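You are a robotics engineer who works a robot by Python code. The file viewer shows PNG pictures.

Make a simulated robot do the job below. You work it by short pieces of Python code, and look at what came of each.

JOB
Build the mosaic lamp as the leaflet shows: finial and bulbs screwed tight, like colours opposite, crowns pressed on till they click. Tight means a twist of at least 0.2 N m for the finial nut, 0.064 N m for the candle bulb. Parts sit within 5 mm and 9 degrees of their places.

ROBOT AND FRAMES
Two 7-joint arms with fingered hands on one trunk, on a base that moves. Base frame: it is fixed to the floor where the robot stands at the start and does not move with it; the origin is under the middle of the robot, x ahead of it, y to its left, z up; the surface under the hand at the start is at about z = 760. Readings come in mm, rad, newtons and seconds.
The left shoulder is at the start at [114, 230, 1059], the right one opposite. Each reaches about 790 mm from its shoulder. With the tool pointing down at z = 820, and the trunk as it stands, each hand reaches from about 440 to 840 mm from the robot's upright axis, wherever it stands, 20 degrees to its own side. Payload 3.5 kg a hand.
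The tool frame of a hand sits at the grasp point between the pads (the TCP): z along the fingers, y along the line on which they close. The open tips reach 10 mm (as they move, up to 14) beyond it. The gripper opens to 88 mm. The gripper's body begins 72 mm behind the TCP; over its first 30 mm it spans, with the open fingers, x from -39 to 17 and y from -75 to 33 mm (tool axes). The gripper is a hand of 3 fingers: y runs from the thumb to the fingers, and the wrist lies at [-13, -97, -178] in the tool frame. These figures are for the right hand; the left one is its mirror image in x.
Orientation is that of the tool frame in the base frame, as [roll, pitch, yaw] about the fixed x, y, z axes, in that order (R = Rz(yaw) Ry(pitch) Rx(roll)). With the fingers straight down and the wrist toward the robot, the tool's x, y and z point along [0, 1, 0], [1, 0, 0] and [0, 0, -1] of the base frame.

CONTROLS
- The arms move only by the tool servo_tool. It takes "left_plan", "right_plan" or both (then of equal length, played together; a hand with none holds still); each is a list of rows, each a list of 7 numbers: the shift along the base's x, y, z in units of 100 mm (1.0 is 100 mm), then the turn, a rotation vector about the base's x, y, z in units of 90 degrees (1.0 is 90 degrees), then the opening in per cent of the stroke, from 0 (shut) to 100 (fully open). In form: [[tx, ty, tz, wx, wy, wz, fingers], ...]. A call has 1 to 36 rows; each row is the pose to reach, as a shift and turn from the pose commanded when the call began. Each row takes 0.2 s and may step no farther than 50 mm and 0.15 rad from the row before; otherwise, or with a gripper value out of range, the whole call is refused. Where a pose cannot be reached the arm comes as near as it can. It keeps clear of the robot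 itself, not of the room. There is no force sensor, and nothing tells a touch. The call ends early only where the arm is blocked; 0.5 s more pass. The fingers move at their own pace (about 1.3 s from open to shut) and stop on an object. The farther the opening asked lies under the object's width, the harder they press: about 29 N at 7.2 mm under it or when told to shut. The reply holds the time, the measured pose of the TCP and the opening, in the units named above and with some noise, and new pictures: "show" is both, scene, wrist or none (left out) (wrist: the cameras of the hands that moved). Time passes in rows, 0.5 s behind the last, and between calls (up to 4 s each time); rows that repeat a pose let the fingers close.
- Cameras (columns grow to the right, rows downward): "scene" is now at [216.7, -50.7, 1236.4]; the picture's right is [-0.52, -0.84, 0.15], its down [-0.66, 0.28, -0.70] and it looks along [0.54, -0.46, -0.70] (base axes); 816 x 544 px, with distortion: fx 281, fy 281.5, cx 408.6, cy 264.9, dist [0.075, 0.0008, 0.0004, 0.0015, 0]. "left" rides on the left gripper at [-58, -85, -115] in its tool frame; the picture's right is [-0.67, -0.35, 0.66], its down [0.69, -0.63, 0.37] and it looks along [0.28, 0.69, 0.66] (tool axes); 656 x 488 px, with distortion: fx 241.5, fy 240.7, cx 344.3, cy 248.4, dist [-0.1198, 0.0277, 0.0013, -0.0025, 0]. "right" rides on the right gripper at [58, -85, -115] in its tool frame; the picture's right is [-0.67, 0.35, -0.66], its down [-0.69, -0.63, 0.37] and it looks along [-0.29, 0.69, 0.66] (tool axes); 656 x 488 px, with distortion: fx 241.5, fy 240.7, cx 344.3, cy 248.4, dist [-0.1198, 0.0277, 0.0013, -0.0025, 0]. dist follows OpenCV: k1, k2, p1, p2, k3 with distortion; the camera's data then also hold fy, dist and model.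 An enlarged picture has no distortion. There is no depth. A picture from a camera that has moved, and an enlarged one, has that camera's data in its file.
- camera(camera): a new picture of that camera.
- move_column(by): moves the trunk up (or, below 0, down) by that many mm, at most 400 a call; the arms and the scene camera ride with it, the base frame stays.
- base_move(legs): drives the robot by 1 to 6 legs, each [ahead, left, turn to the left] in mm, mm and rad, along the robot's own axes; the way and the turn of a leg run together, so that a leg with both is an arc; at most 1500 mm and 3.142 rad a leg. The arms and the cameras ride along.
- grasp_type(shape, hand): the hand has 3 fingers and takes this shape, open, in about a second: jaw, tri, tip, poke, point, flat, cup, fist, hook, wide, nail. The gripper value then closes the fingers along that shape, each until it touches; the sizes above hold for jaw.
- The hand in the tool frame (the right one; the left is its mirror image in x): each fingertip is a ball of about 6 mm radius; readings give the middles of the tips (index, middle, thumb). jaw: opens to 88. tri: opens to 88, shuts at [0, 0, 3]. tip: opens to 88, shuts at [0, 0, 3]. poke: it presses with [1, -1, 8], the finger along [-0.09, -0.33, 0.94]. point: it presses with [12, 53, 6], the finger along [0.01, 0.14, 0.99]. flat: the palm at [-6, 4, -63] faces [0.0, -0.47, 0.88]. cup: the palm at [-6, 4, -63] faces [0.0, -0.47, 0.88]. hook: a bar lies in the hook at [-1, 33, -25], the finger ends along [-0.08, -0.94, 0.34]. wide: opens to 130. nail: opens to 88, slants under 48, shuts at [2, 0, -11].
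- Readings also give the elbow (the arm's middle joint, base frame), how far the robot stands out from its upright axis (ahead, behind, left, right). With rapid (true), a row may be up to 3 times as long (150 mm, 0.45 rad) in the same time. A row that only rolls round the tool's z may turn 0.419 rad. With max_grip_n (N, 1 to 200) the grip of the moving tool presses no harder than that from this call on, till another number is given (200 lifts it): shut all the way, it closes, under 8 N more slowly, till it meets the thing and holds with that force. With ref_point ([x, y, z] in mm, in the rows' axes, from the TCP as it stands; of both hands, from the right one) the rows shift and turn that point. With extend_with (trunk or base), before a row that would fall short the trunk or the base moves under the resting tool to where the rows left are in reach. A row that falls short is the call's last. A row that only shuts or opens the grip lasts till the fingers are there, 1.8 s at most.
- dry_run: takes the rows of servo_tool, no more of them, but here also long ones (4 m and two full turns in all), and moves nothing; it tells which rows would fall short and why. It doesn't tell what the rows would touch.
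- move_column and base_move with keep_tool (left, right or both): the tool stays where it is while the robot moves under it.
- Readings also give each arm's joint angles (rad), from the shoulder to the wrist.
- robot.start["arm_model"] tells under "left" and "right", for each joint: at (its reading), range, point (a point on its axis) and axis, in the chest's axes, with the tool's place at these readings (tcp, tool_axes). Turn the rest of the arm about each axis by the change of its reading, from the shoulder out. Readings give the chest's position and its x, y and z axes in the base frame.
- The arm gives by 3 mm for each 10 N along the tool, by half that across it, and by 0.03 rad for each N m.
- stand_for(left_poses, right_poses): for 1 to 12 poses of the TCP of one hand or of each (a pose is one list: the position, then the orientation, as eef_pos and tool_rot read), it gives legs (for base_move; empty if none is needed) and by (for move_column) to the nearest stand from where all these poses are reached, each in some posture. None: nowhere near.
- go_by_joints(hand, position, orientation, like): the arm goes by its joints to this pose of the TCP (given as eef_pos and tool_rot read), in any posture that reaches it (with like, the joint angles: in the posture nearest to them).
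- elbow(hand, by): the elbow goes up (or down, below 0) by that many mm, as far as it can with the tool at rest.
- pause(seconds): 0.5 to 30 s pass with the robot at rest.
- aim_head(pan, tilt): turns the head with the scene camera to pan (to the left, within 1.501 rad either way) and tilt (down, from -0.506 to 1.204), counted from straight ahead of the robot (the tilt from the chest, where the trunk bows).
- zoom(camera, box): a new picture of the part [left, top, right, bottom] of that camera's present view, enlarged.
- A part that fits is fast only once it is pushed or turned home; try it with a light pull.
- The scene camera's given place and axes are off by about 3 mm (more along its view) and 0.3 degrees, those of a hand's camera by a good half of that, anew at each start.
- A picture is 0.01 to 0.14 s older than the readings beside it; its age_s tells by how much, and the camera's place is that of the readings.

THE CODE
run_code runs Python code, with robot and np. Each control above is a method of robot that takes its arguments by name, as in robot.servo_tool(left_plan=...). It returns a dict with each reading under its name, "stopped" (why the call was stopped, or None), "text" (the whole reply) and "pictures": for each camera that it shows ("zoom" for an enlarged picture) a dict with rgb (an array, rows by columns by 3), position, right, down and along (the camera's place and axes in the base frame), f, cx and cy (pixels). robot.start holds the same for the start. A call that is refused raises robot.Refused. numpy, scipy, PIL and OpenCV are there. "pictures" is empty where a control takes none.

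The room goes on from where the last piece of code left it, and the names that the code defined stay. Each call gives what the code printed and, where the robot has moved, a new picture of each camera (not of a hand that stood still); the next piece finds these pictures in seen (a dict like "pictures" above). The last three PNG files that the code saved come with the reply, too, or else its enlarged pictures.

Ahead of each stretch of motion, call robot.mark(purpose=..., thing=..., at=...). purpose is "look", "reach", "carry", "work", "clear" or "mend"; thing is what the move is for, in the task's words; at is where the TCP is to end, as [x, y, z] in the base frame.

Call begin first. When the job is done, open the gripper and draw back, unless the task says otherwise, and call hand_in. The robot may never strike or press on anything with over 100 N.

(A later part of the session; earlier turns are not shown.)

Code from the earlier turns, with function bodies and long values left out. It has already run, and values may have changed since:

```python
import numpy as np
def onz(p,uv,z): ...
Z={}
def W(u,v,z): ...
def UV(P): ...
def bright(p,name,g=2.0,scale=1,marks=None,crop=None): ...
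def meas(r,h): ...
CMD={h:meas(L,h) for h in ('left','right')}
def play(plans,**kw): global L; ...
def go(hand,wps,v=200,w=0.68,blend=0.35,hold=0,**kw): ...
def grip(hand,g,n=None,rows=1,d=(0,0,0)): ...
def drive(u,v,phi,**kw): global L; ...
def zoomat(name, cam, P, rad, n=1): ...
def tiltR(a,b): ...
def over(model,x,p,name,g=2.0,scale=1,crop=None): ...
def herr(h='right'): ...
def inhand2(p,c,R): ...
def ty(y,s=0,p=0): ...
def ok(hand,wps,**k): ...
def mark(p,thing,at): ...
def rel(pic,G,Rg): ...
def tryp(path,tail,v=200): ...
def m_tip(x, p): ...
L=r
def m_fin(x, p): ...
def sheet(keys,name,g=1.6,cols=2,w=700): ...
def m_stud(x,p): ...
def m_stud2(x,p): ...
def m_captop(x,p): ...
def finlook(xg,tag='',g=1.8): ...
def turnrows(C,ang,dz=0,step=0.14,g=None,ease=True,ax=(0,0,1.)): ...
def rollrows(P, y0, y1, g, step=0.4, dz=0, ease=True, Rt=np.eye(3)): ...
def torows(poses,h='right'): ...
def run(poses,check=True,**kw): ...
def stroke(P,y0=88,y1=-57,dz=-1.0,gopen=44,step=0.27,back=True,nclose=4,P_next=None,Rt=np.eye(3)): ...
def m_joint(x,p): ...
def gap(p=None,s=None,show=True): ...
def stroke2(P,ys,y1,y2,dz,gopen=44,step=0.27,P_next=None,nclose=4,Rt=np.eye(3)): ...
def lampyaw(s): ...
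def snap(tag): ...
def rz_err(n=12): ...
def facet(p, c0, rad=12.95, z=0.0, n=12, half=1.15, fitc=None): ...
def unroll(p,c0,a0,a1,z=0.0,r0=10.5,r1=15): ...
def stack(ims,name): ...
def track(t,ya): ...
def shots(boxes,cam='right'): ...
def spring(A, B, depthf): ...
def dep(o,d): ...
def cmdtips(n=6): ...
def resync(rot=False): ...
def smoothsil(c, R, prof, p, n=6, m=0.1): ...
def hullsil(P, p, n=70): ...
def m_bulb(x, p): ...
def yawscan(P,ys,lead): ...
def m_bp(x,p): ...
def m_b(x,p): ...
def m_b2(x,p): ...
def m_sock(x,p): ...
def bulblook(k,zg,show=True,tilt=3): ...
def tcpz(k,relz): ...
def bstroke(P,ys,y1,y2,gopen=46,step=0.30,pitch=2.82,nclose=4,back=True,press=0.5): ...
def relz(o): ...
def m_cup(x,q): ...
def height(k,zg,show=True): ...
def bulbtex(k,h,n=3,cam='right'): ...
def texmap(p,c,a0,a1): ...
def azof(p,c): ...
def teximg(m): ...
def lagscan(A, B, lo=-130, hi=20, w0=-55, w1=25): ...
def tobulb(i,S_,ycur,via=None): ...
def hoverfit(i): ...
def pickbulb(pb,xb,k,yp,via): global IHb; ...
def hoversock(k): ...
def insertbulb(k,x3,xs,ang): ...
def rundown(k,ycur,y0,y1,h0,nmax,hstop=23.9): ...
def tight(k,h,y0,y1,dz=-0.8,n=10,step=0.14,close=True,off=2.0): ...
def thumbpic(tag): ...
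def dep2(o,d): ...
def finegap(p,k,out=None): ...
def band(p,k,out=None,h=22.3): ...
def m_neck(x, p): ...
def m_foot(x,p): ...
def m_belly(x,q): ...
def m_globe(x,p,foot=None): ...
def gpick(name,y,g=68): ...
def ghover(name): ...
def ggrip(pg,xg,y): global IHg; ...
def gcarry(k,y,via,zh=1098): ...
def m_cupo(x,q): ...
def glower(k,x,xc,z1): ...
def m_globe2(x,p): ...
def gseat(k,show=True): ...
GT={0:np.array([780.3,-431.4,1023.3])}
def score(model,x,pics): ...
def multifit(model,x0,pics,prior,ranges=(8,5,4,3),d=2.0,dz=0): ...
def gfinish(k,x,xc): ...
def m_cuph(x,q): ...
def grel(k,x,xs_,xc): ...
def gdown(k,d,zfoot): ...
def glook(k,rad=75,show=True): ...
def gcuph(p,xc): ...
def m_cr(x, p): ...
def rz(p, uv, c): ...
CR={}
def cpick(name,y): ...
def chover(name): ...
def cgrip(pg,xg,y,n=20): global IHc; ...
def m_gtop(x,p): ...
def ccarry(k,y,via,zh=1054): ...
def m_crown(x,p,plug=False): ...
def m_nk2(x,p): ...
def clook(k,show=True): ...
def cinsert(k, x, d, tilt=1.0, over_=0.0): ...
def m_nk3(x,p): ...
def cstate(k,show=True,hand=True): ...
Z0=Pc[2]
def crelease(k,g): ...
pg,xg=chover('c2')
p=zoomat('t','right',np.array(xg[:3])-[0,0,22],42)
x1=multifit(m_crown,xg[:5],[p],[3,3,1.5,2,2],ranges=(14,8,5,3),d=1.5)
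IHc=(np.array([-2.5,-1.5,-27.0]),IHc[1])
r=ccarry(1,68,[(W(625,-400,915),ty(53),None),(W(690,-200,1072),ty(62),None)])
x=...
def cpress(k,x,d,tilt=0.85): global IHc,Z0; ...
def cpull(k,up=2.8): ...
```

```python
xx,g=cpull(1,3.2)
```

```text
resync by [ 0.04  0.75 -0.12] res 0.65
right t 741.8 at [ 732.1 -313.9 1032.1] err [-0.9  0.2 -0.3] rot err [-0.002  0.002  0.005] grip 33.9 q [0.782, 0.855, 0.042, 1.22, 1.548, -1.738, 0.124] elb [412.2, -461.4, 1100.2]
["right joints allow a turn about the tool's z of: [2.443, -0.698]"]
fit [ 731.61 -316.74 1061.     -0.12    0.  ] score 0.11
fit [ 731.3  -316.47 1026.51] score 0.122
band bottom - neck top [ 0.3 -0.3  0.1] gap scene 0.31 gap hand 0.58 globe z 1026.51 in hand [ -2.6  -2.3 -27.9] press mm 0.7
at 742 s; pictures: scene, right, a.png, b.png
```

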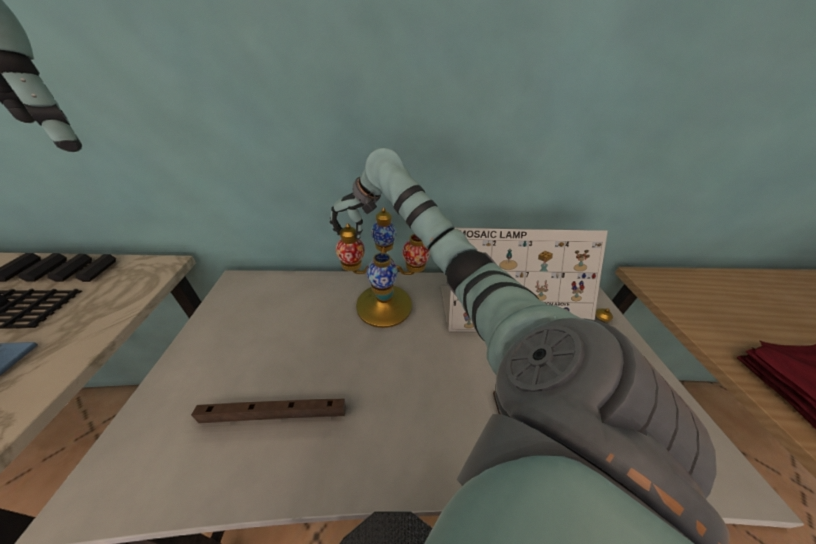

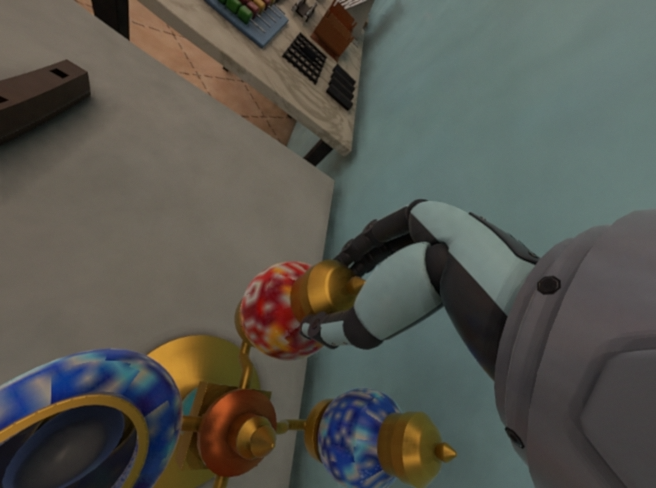

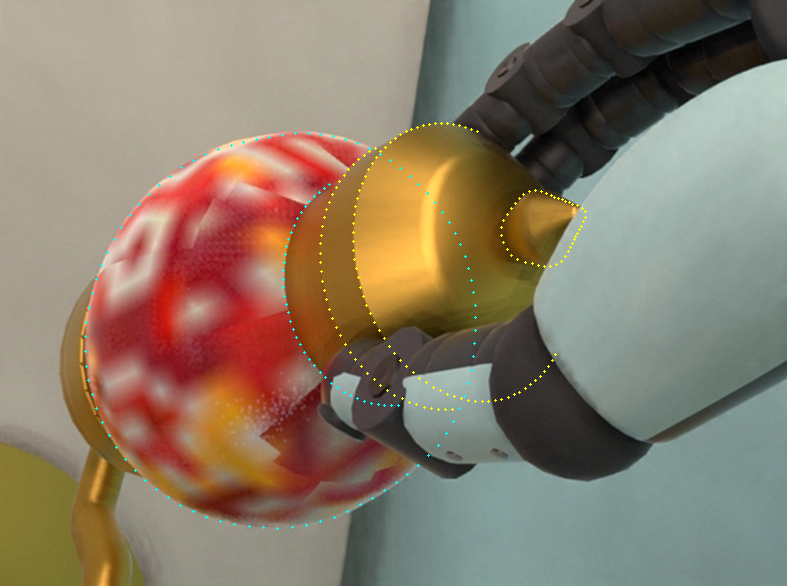

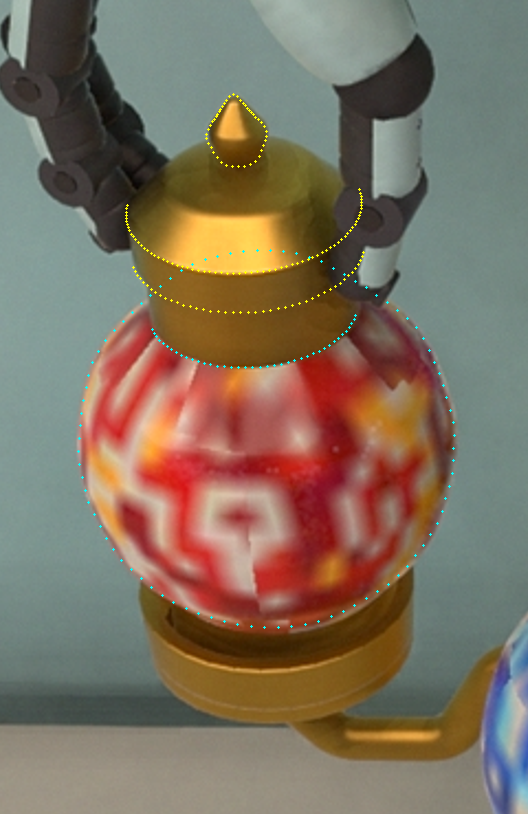

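```python
r=crelease(1,g)
xx,g=cstate(1,hand=False)
Pc,Rc=CMD['right']
for y in (20,35,50,65):
    G,Rg=cpick('c3',y)
    path=[(Pc+[0,0,48],None,72,120),(W(690,-200,1075),ty((2*68+y)/3),72),(W(585,-520,925),Rg,74),(G+[0,0,42],Rg,74)]
    print(y,tryp(path,[(G,Rg)]))
print(L['right_grip_width'])
```

```text
right t 743.7 at [ 733.  -314.4 1029.1] err [-0.  -0.3  0.1] rot err [-0.002  0.002  0.005] grip 60.3 q [0.778, 0.852, 0.042, 1.216, 1.545, -1.731, 0.115] elb [412.4, -460.3, 1101.7]
["right joints allow a turn about the tool's z of: [2.443, -0.698]"]
resync by [ 0.07 -0.9   0.09] res 0.47
fit [ 731.62 -317.24 1058.89   -0.88    0.09] score 0.12
fit [ 731.96 -317.37 1023.93] score 0.123
band bottom - neck top [-0.4 -0.4  0.6] gap scene 0.18 gap hand 0.27 globe z 1023.93 in hand [ -2.1  -2.1 -29.8] press mm 0.0
20 (23, 24, 'every row is in reach')
35 (23, 24, 'every row is in reach')
50 (23, 24, 'every row is in reach')
65 (23, 24, 'every row is in reach')
60.3
at 744 s; pictures: scene, right, a.png, b.png
```

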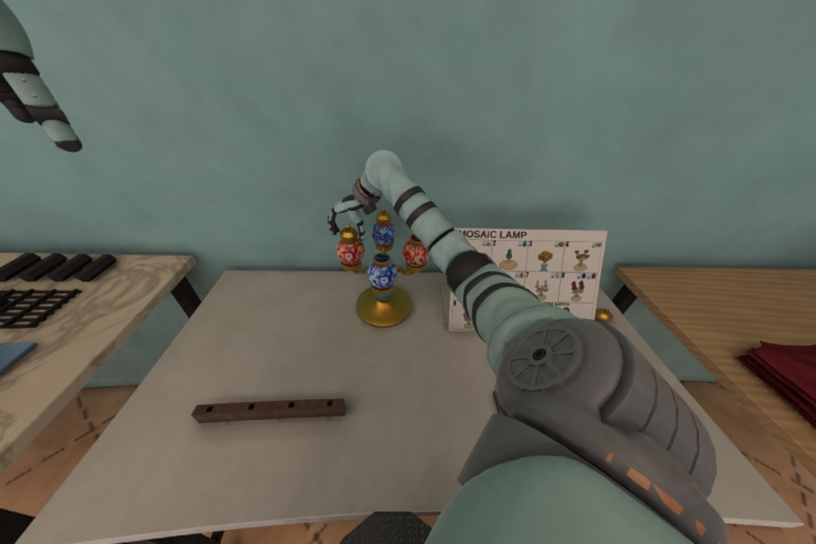

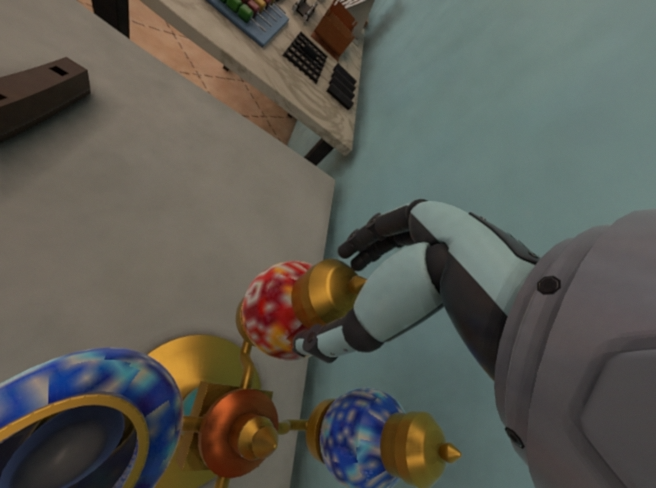

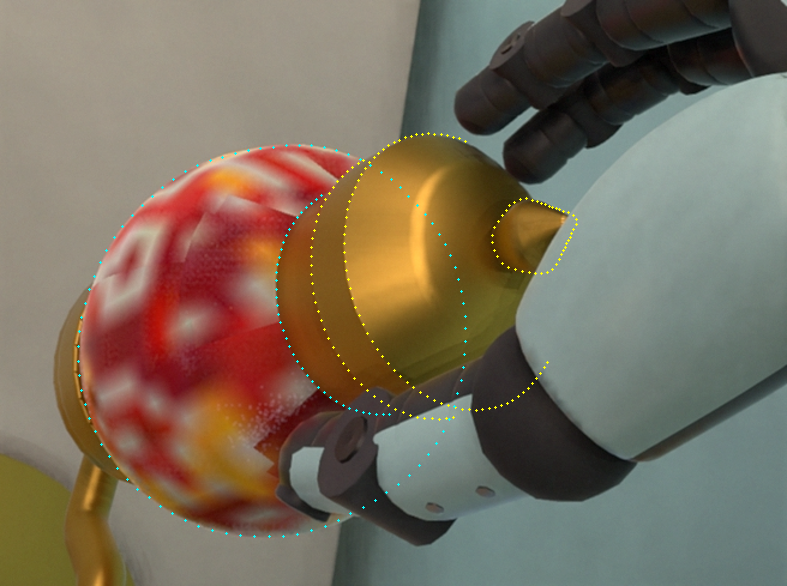

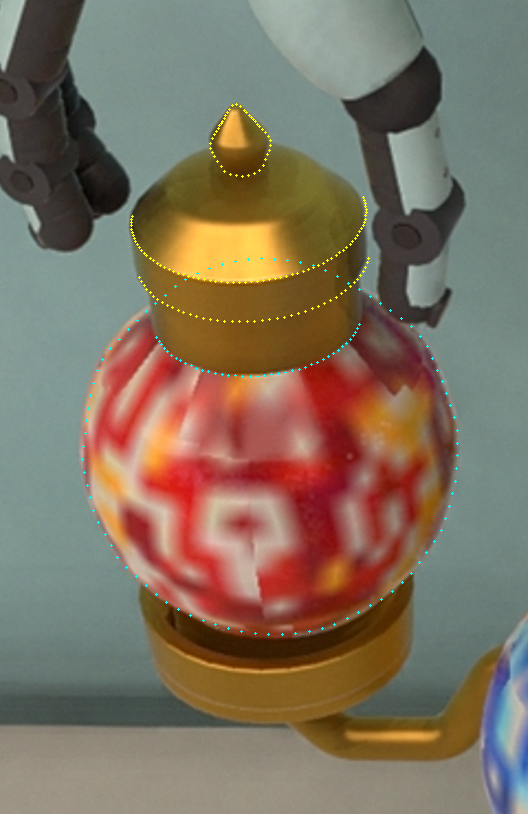

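```python
p=Z['r_cr3c']
for z in (775,785): print([UV(onz(p,np.array(uv)*656/700,z)).round(0) for uv in ((607,272),(445,518),(700,480))])
y=62;G,Rg=cpick('c3',y);Pc,Rc=CMD['right']
path=[(Pc+[0,0,48],None,72,120),(W(690,-200,1075),ty(66),72),(W(585,-520,925),Rg,74),(G+[0,0,42],Rg,74)]
t=tryp(path,[(G,Rg)]);print(t)
if 'every row' in t[2]:
    mark('reach','crown',G);r=go('right',path,v=200,blend=0.5)
    pg,xg=chover('c3')
```

```text
[array([ 517., -689.,  775.]), array([ 518., -622.,  775.]), array([ 471., -689.,  775.])]
[array([ 526., -677.,  785.]), array([ 527., -615.,  785.]), array([ 482., -677.,  785.])]
(23, 24, 'every row is in reach')
right t 749.3 at [ 286.8 -789.7  816.9] err [0.2 0.8 0.2] rot err [ 0.003  0.    -0.003] grip 64.4 q [-0.363, 0.632, 1.463, 0.974, 1.873, -2.185, -1.021] elb [115.7, -591.0, 1019.3]
["right joints allow a turn about the tool's z of: [4.363, -2.793]"]
fit [ 287.68 -792.15  802.32    0.      0.  ] score 0.127
at 749 s; pictures: scene, right, a.png
```

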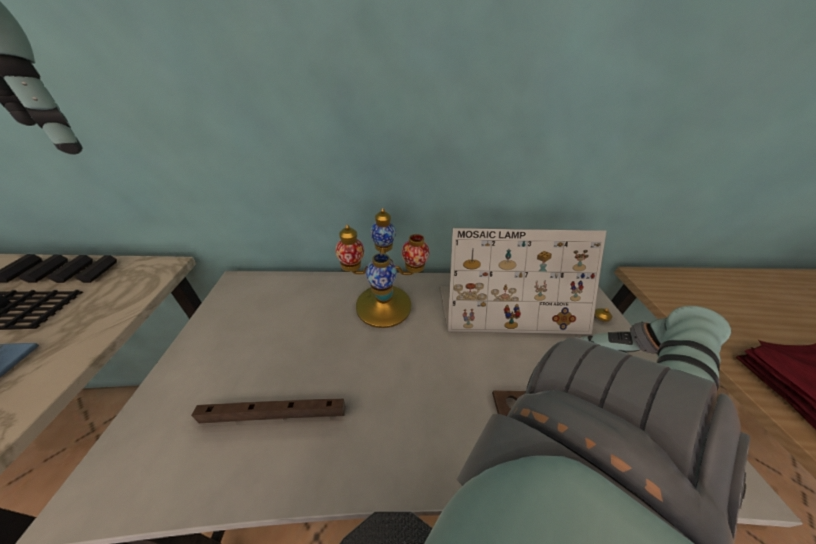

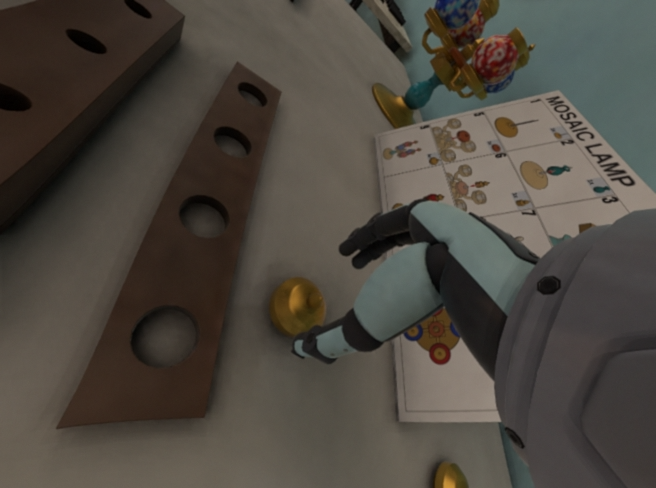

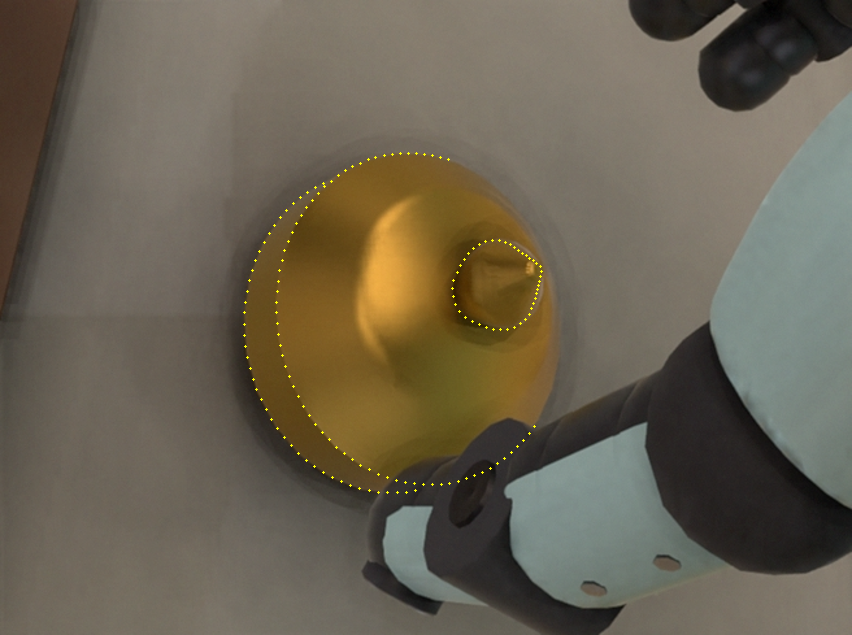

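```python
def cgrip(pg,xg,y,n=20):
    global IHc
    Rg=ty(y);Gt=np.array([xg[0],xg[1],801-26.3])+1.5*Rg[:,0];Gc,Rc=rel(pg,Gt,Rg)
    if not ok('right',[(Gc,Rc,66)]): return None
    r=go('right',[(Gc+[0,0,15],Rc,70),(Gc,Rc,66,70)],v=120)
    e,_=herr();d=Gt-(CMD['right'][0]+e);d[2]=(d[2]+Gt[2]-meas(r,'right')[0][2])/2;print('off',d.round(1));d=np.where(np.abs(d)>1.5,d,0)
    if np.any(d): r=play({'right':[[*(d/100),0,0,0,66.0]]+[[*(d/100),0,0,0,0.0]]*3},max_grip_n=n)
    else: r=grip('right',0,n=n,rows=3)
    print(r['right_fingertips'])
    p=zoomat('t','right',np.array(xg[:3])-[0,0,22],42);x1=multifit(m_crown,xg[:5],[p],[3,3,1.5,2,2],ranges=(14,8,5,3),d=1.5);IHc=inhand2(p,x1[:3],tiltR(*x1[3:5]));print('in hand',IHc[0].round(1))
    over(m_crown,x1,p,'a.png',1.6,1.3);return r
r=cgrip(pg,xg,62)
```

```text
right t 750.9 at [ 285.7 -791.5  772.4] err [-1.4  0.5 -0.9] rot err [0.005 0.003 0.001] grip 58.4 q [-0.311, 0.682, 1.468, 0.731, 1.728, -2.042, -1.26] elb [136.5, -596.5, 1022.8]
["right joints allow a turn about the tool's z of: [4.363, -0.349]"]
off [0.8 0.2 2. ]
right t 752.5 at [ 287.5 -791.8  776.2] err [0.4 0.2 0.9] rot err [ 0.005  0.003 -0.001] grip 36.7 q [-0.311, 0.686, 1.466, 0.731, 1.731, -2.046, -1.255] elb [138.5, -596.9, 1023.8]
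["right joints allow a turn about the tool's z of: [4.363, -0.349]"]
[[4.9, 25.6, 2.7], [-9.4, 23.4, 3.1], [-0.6, -26.7, 3.2]]
fit [ 286.69 -792.55  802.41   -0.99   -0.23] score 0.111
in hand [  1.1  -0.4 -27.3]
at 753 s; pictures: scene, right, a.png
```

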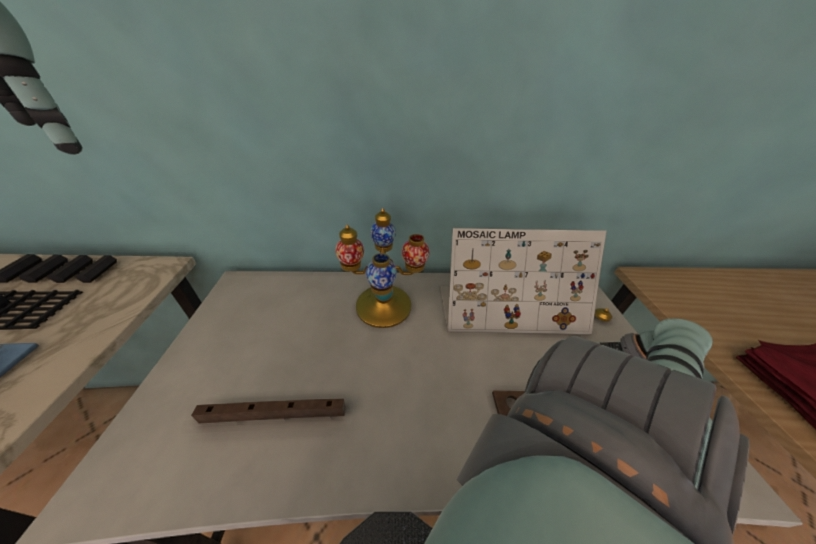

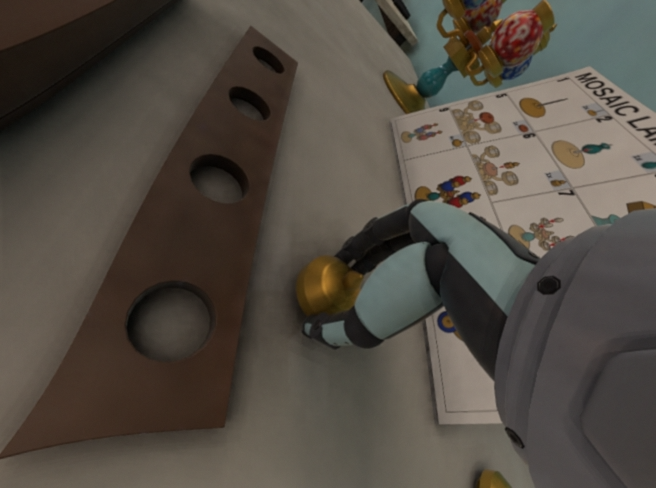

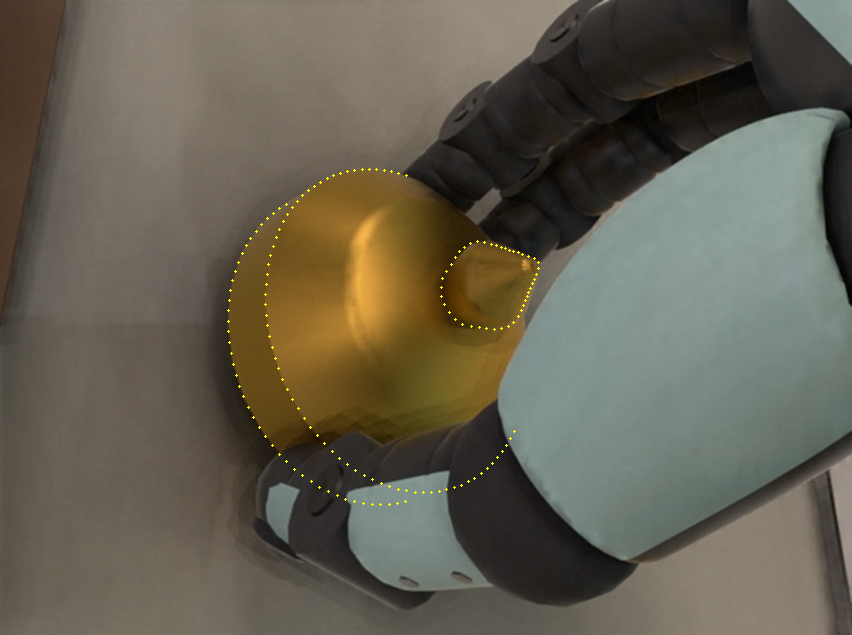

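```python
r=ccarry(2,70,[(W(585,-510,915),ty(64),None),(W(660,-200,1062),ty(69),None)])
if r: x,xh_,xs_,nh,ns=clook(2)
```

```text
(20, 21, 'every row is in reach')
right t 757.2 at [ 617.6 -362.1 1053.1] err [-0.2  2.  -0.9] rot err [ 0.004 -0.004 -0.002] grip 34.5 q [0.37, 0.984, 0.278, 1.775, 1.812, -1.904, 0.393] elb [341.8, -551.5, 1079.5]
["right joints allow a turn about the tool's z of: [1.745, -1.396]"]
[[4.9, 25.6, 2.7], [-9.1, 23.4, 3.1], [0.1, -25.5, 1.2]]
fit [ 615.2  -361.59 1082.18   -2.4    -1.23] score 0.115
in hand [  1.9  -0.5 -28. ]
fit [ 616.61 -361.14 1080.03   -1.72   -1.28] score 0.129
fit [ 616.57 -361.05 1080.05   -1.4    -1.8 ] score 0.146
fit [ 616.64 -364.02 1023.4 ] score 0.149
fit [ 616.95 -363.75 1023.4 ] score 0.149
plug end - neck: hand [-0.5  0.7 16.8] scene [ 0.9  1.7 14.7] both [ 0.8  1.5 14.7]
at 757 s; pictures: scene, right, a.png, b.png
```

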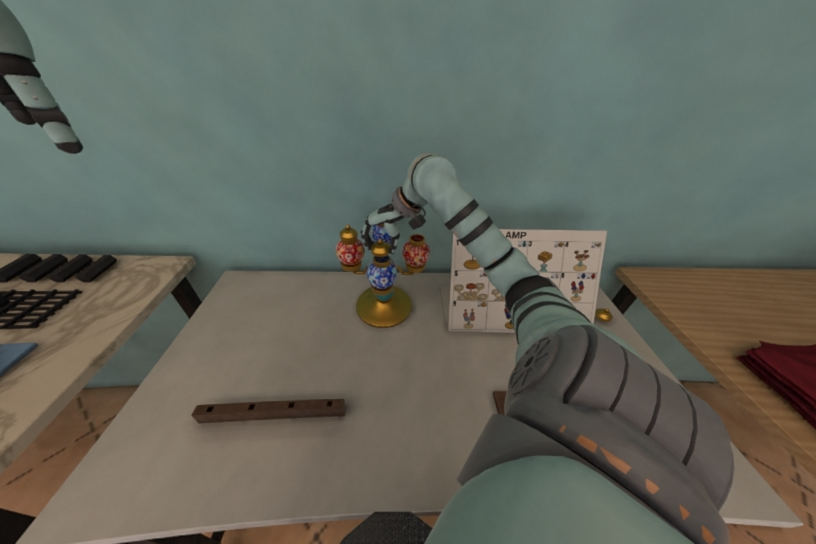

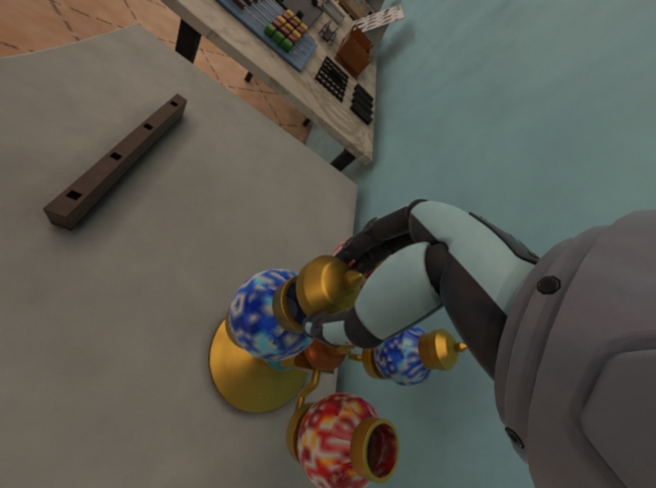

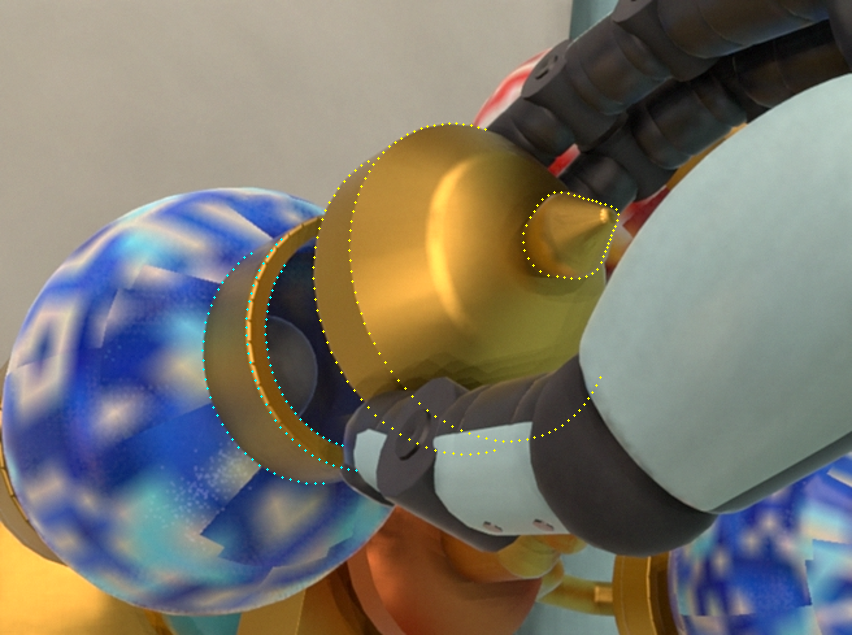

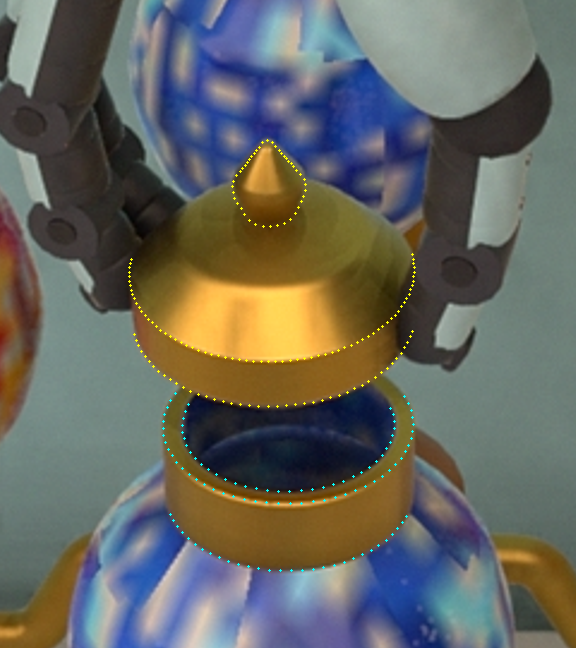

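```python
xm=(x+xh_)/2
out=cpress(2,xm,[0.15,1.1,15.8],0.8)
```

```text
right t 758.9 at [ 617.8 -363.5 1032. ] err [-0.1  2.1  1.5] rot err [ 0.001 -0.005 -0.004] grip 35.4 q [0.335, 0.939, 0.291, 1.752, 1.785, -1.868, 0.335] elb [332.7, -543.5, 1063.4]
["right joints allow a turn about the tool's z of: [1.745, -1.396]"]
fit [ 616.87 -364.28 1057.83   -0.4    -0.23] score 0.12
fit [ 616.8  -364.38 1023.47] score 0.12
band bottom - neck top [ 0.2 -0.1 -0. ] gap scene 0.07 gap hand 0.17 globe z 1023.47 in hand [  1.6  -0.3 -27. ] press mm 0.3
right t 760.0 at [ 618.  -363.9 1029.9] err [0.1 1.7 4.4] rot err [ 0.002 -0.005 -0.002] grip 35.3 q [0.335, 0.934, 0.29, 1.747, 1.777, -1.862, 0.326] elb [334.2, -545.6, 1058.8]
["right joints allow a turn about the tool's z of: [1.745, -1.396]"]
fit [ 616.38 -363.52 1056.7     0.05   -0.36] score 0.118
fit [ 616.61 -363.8  1022.1 ] score 0.121
band bottom - neck top [-0.   0.3  0.2] gap scene -0.05 gap hand 0.08 globe z 1022.1 in hand [  1.8   0.6 -26.6] press mm 4.5
at 760 s; pictures: scene, right, a.png, b.png
```

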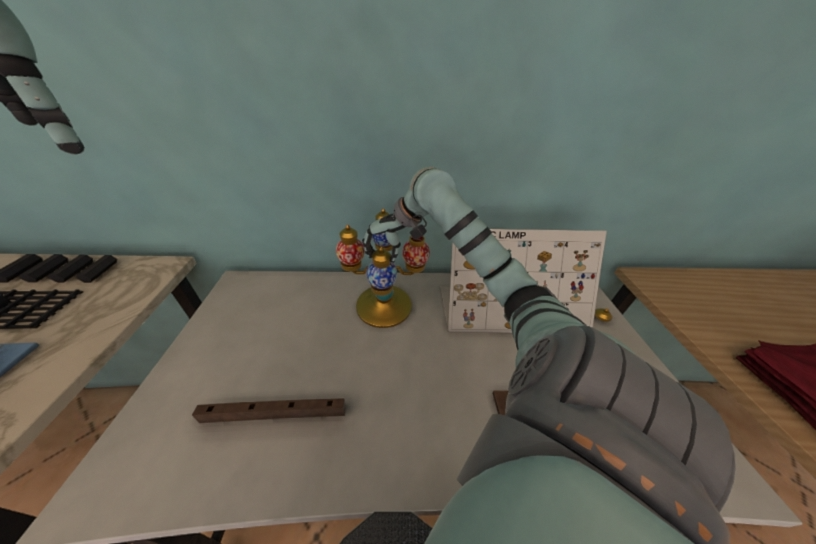

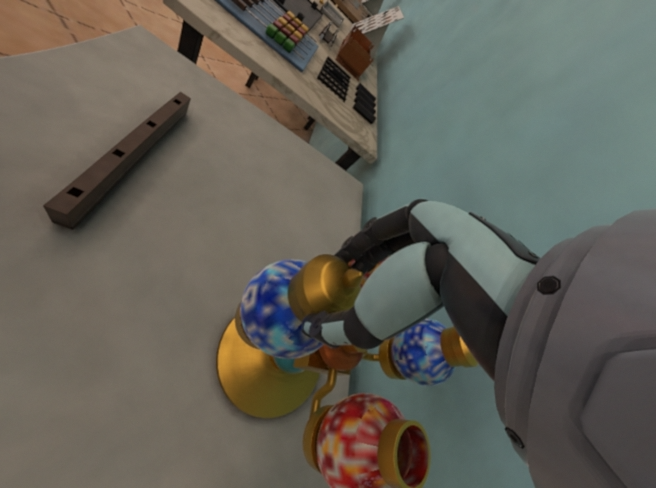

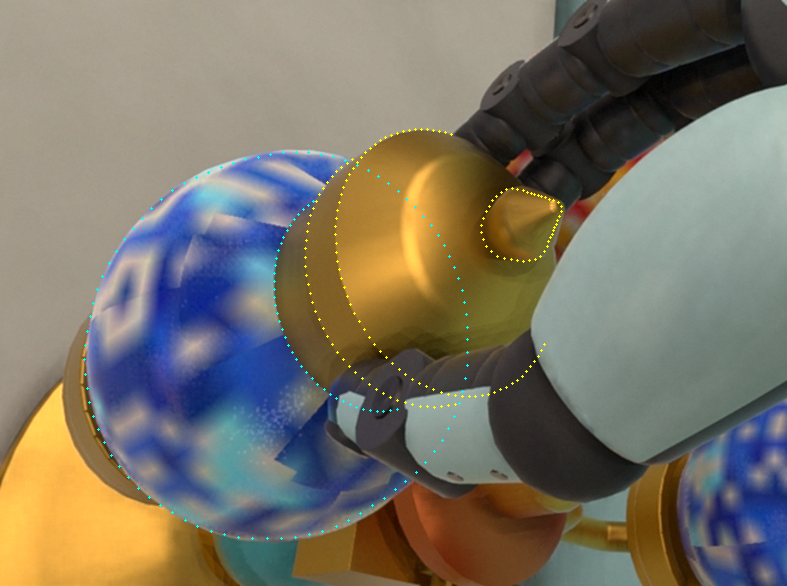

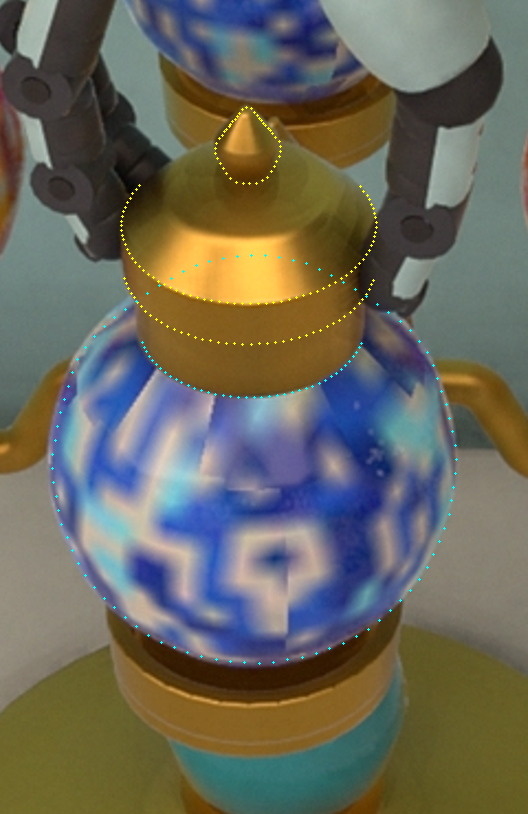

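```python
xx,g=cpull(2,3.2)
```

```text
resync by [-0.22  0.55 -0.23] res 0.84
right t 761.1 at [ 617.5 -364.8 1033.8] err [-0.2  0.2  0.1] rot err [ 0.001 -0.004 -0.003] grip 34.7 q [0.342, 0.937, 0.3, 1.754, 1.792, -1.887, 0.346] elb [334.0, -544.9, 1064.7]
["right joints allow a turn about the tool's z of: [1.745, -1.396]"]
fit [ 615.35 -363.62 1061.29   -0.59   -0.53] score 0.121
fit [ 615.88 -363.59 1026.53] score 0.122
band bottom - neck top [-0.2 -0.4  0.4] gap scene -0.03 gap hand -0.12 globe z 1026.53 in hand [  2.6  -1.1 -28.4] press mm -0.9
at 761 s; pictures: scene, right, a.png, b.png
```

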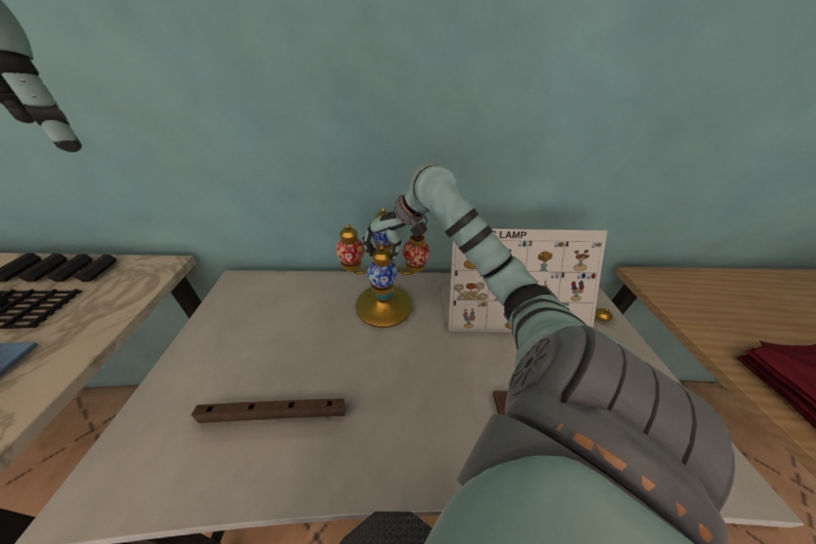

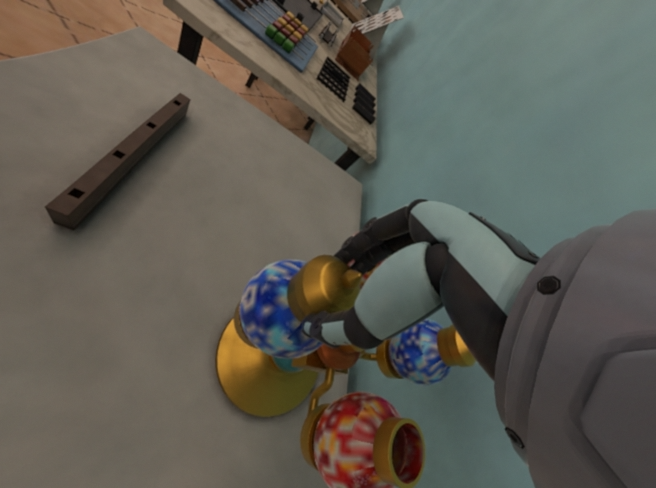

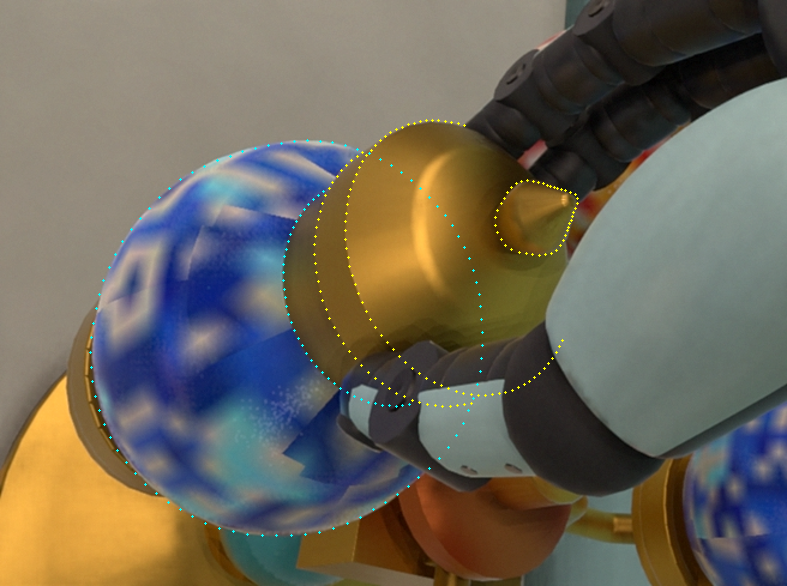

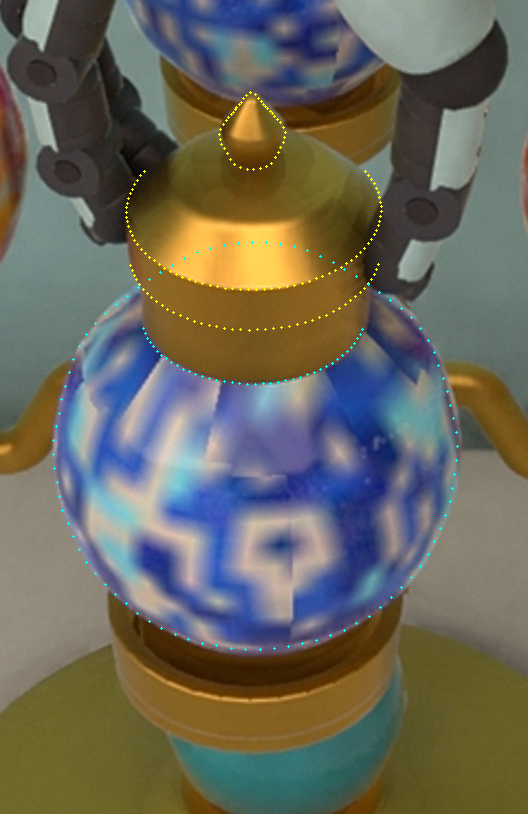

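```python
r=crelease(2,g)
xx,g=cstate(2,hand=False)
print('left',UV(L['left_eef_pos']).round(0),UV(L['left_elbow']).round(0));print(L['text'])
```

```text
right t 763.2 at [ 617.8 -364.5 1029.6] err [ 0.1  0.5 -0.7] rot err [-0.    -0.003 -0.003] grip 59.7 q [0.337, 0.934, 0.3, 1.756, 1.785, -1.881, 0.34] elb [332.6, -542.4, 1061.3]
["right joints allow a turn about the tool's z of: [1.745, -1.396]"]
resync by [-0.01  0.28  0.04] res 0.56
fit [ 613.94 -364.   1059.28    0.32   -0.11] score 0.121
fit [ 614.06 -363.77 1024.79] score 0.122
band bottom - neck top [-0.1 -0.   0.1] gap scene -0.0 gap hand -0.16 globe z 1024.79 in hand [  2.4  -1.  -28.1] press mm 0.8
left [ 476.  161. 1345.] [ 142.  190. 1437.]
time: 763.2
left_eef_pos: [501.8, -31.4, 1345.3]
left_tool_rot: [-3.137, -0.001, 1.988]
left_grip_width: 87.6
left_shape: jaw
left_fingertips: [[-5.3, 48.6, 1.8], [9.4, 50.2, 2.6], [0.4, -50.2, 1.6]]
left_joint angles: [2.306, 0.44, -1.353, 1.08, 2.222, -1.925, 1.766]
left_elbow: [203.0, 122.0, 1436.6]
right_eef_pos: [617.8, -364.5, 1029.6]
right_tool_rot: [3.13, -0.03, 2.401]
right_grip_width: 59.7
right_shape: jaw
right_fingertips: [[4.4, 34.7, 3.3], [-8.7, 36.2, 2.5], [-0.3, -37.3, 1.6]]
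right_joint angles: [0.337, 0.934, 0.3, 1.756, 1.785, -1.881, 0.34]
right_elbow: [332.6, -542.4, 1061.3]
right joints allow a turn about the tool's z of: [1.745, -1.396]
trunk travel left (down, up): [-296.0, 159.0]
robot x, y, heading: [20.6, -160.3, 0.417]
stands out: [558.0, 252.0, 295.0, 560.0]
chest position: [14.4, -162.3, 1219.3]
chest axes: [[0.9114, 0.4053, -0.0708], [-0.4062, 0.9138, 0.0019], [0.0654, 0.027, 0.9975]]
head pan, tilt: [-0.848, 0.649]
at 763 s; pictures: scene, right, a.png, b.png
```

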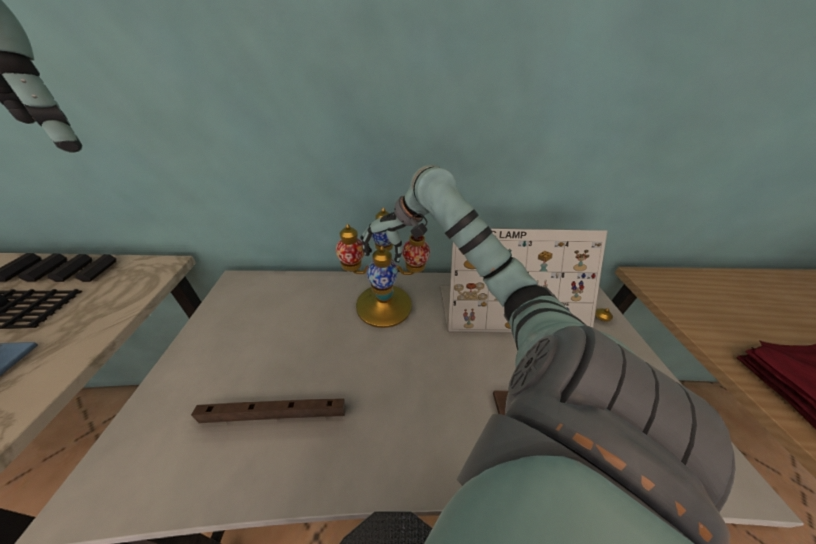

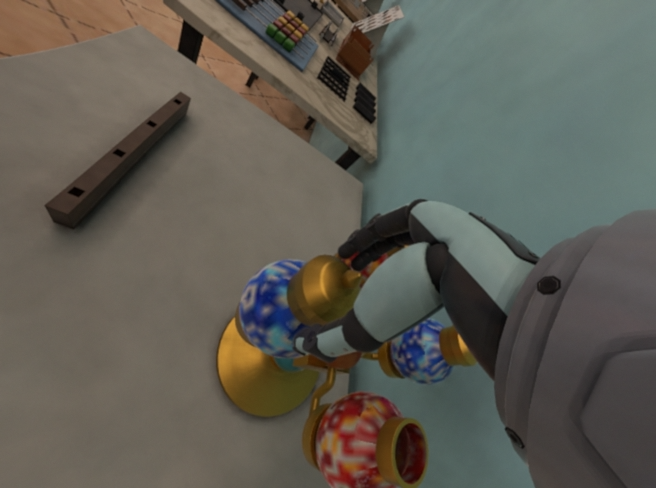

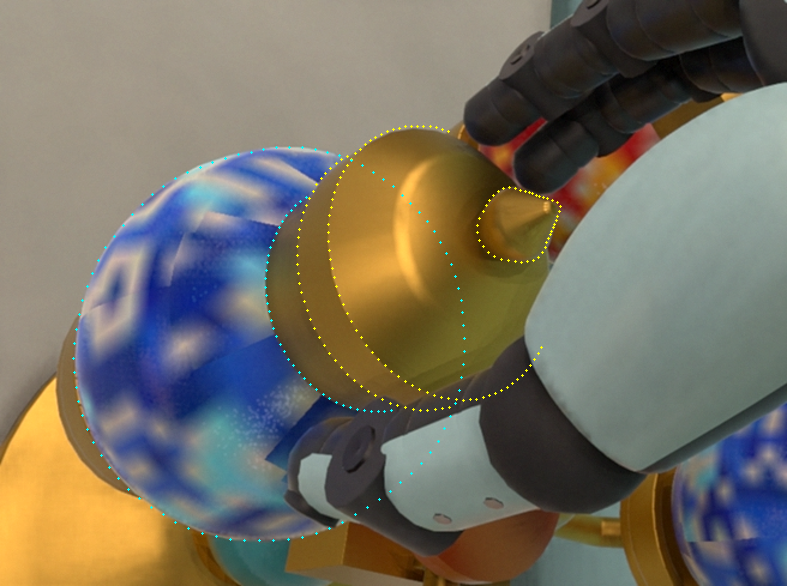

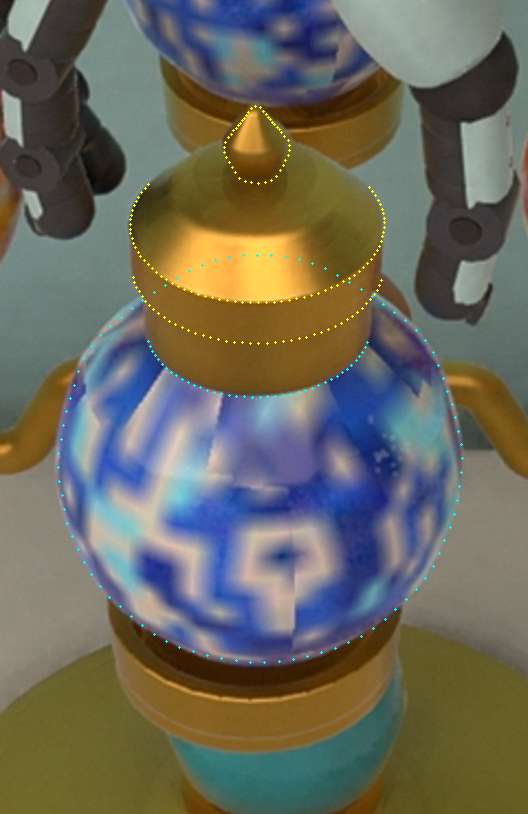

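```python
Pc,Rc=CMD['right']
for D in (190,215,240):
    sh=W(0,D,0)-W(0,0,0)
    for y in (-10,5,20):
        G,Rg=cpick('c4',y);G=G+sh
        path=[(Pc+[0,0,48],None,72,120),(W(680,-125,1082),ty(70),72),(W(660,-640+D,1010),ty((y+70)/2-15),72),(W(715,-785+D,920),Rg,74),(G+[0,0,60],Rg,74),(G,Rg,74)]
        H=np.array([*GT[3][:2],1054])+sh
        back=[(G+[0,0,60],Rg),(W(715,-785+D,920),Rg),(W(660,-600+D,1020),ty(y/2+25)),(W(730,-300+D,1075),ty(55)),(H,ty(62)),(H-[0,0,35],ty(62))]
        print(D,y,tryp(path,back))
```

```text
190 -10 (22, 28, 'every row is in reach')
190 5 (22, 28, 'every row is in reach')
190 20 (22, 28, 'right hand would fall short: row 23, 24, 25, 26, 27, 28 (row 23: joint 4 at its end (1 is at the shoulder); short by 48.0 mm and 0')
215 -10 (21, 27, 'every row is in reach')
215 5 (21, 27, 'every row is in reach')
215 20 (21, 27, 'every row is in reach')
240 -10 (21, 27, 'every row is in reach')
240 5 (21, 27, 'every row is in reach')
240 20 (21, 27, 'every row is in reach')
at 763 s; pictures: scene
```

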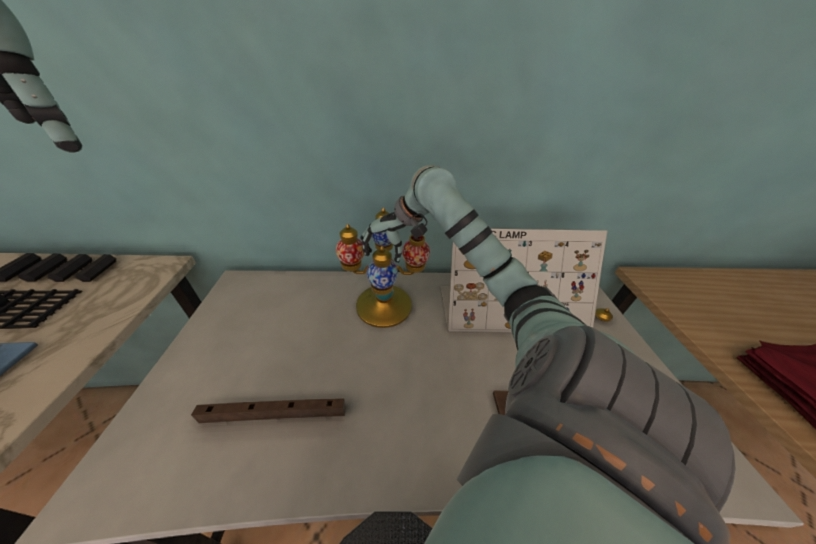

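```python
Pc,Rc=CMD['right']
path=[(Pc+[0,0,50],None,72,120),(W(675,-135,1086),ty(66),74)]
t=tryp(path,[]);print(t)
if 'every row' in t[2]:
    mark('clear','crown',path[-1][0]);r=go('right',path,v=180,blend=0.4)
    mark('reach','crown',CR['c4']-[0,0,26]);r=drive(78,-368,46)
    print(UV(r['right_eef_pos']).round(0),UV(CMD['right'][0]).round(0),r['text'][:200])
    s=zoomat('s_c4b','scene',CR['c4']-[0,0,20],70);bright(s,'a.png',1.6,1.3)
```

```text
(6, 6, 'every row is in reach')
right t 764.9 at [ 574.6 -380.9 1085.4] err [ 1.3  0.1 -0.6] rot err [0.001 0.002 0.   ] grip 64.5 q [0.225, 1.1, 0.398, 1.953, 1.927, -1.925, 0.576] elb [314.1, -586.4, 1097.7]
["right joints allow a turn about the tool's z of: [1.571, -1.222]"]
leg [-165.227 -156.405   -0.003]
stand [  73.7 -362.8    0. ] 46.0 None 767.2
[ 675. -364. 1084.] [ 674. -365. 1085.] time: 767.2
left_eef_pos: [415.1, -243.0, 1345.4]
left_tool_rot: [-3.138, -0.005, 1.984]
left_grip_width: 87.6
left_shape: jaw
left_fingertips: [[-5.3, 48.6, 1.8], [9.4, 50.2, 2.6], [0.4, -50.2, 1.6]]
at 767 s; pictures: scene, right, left, a.png
```

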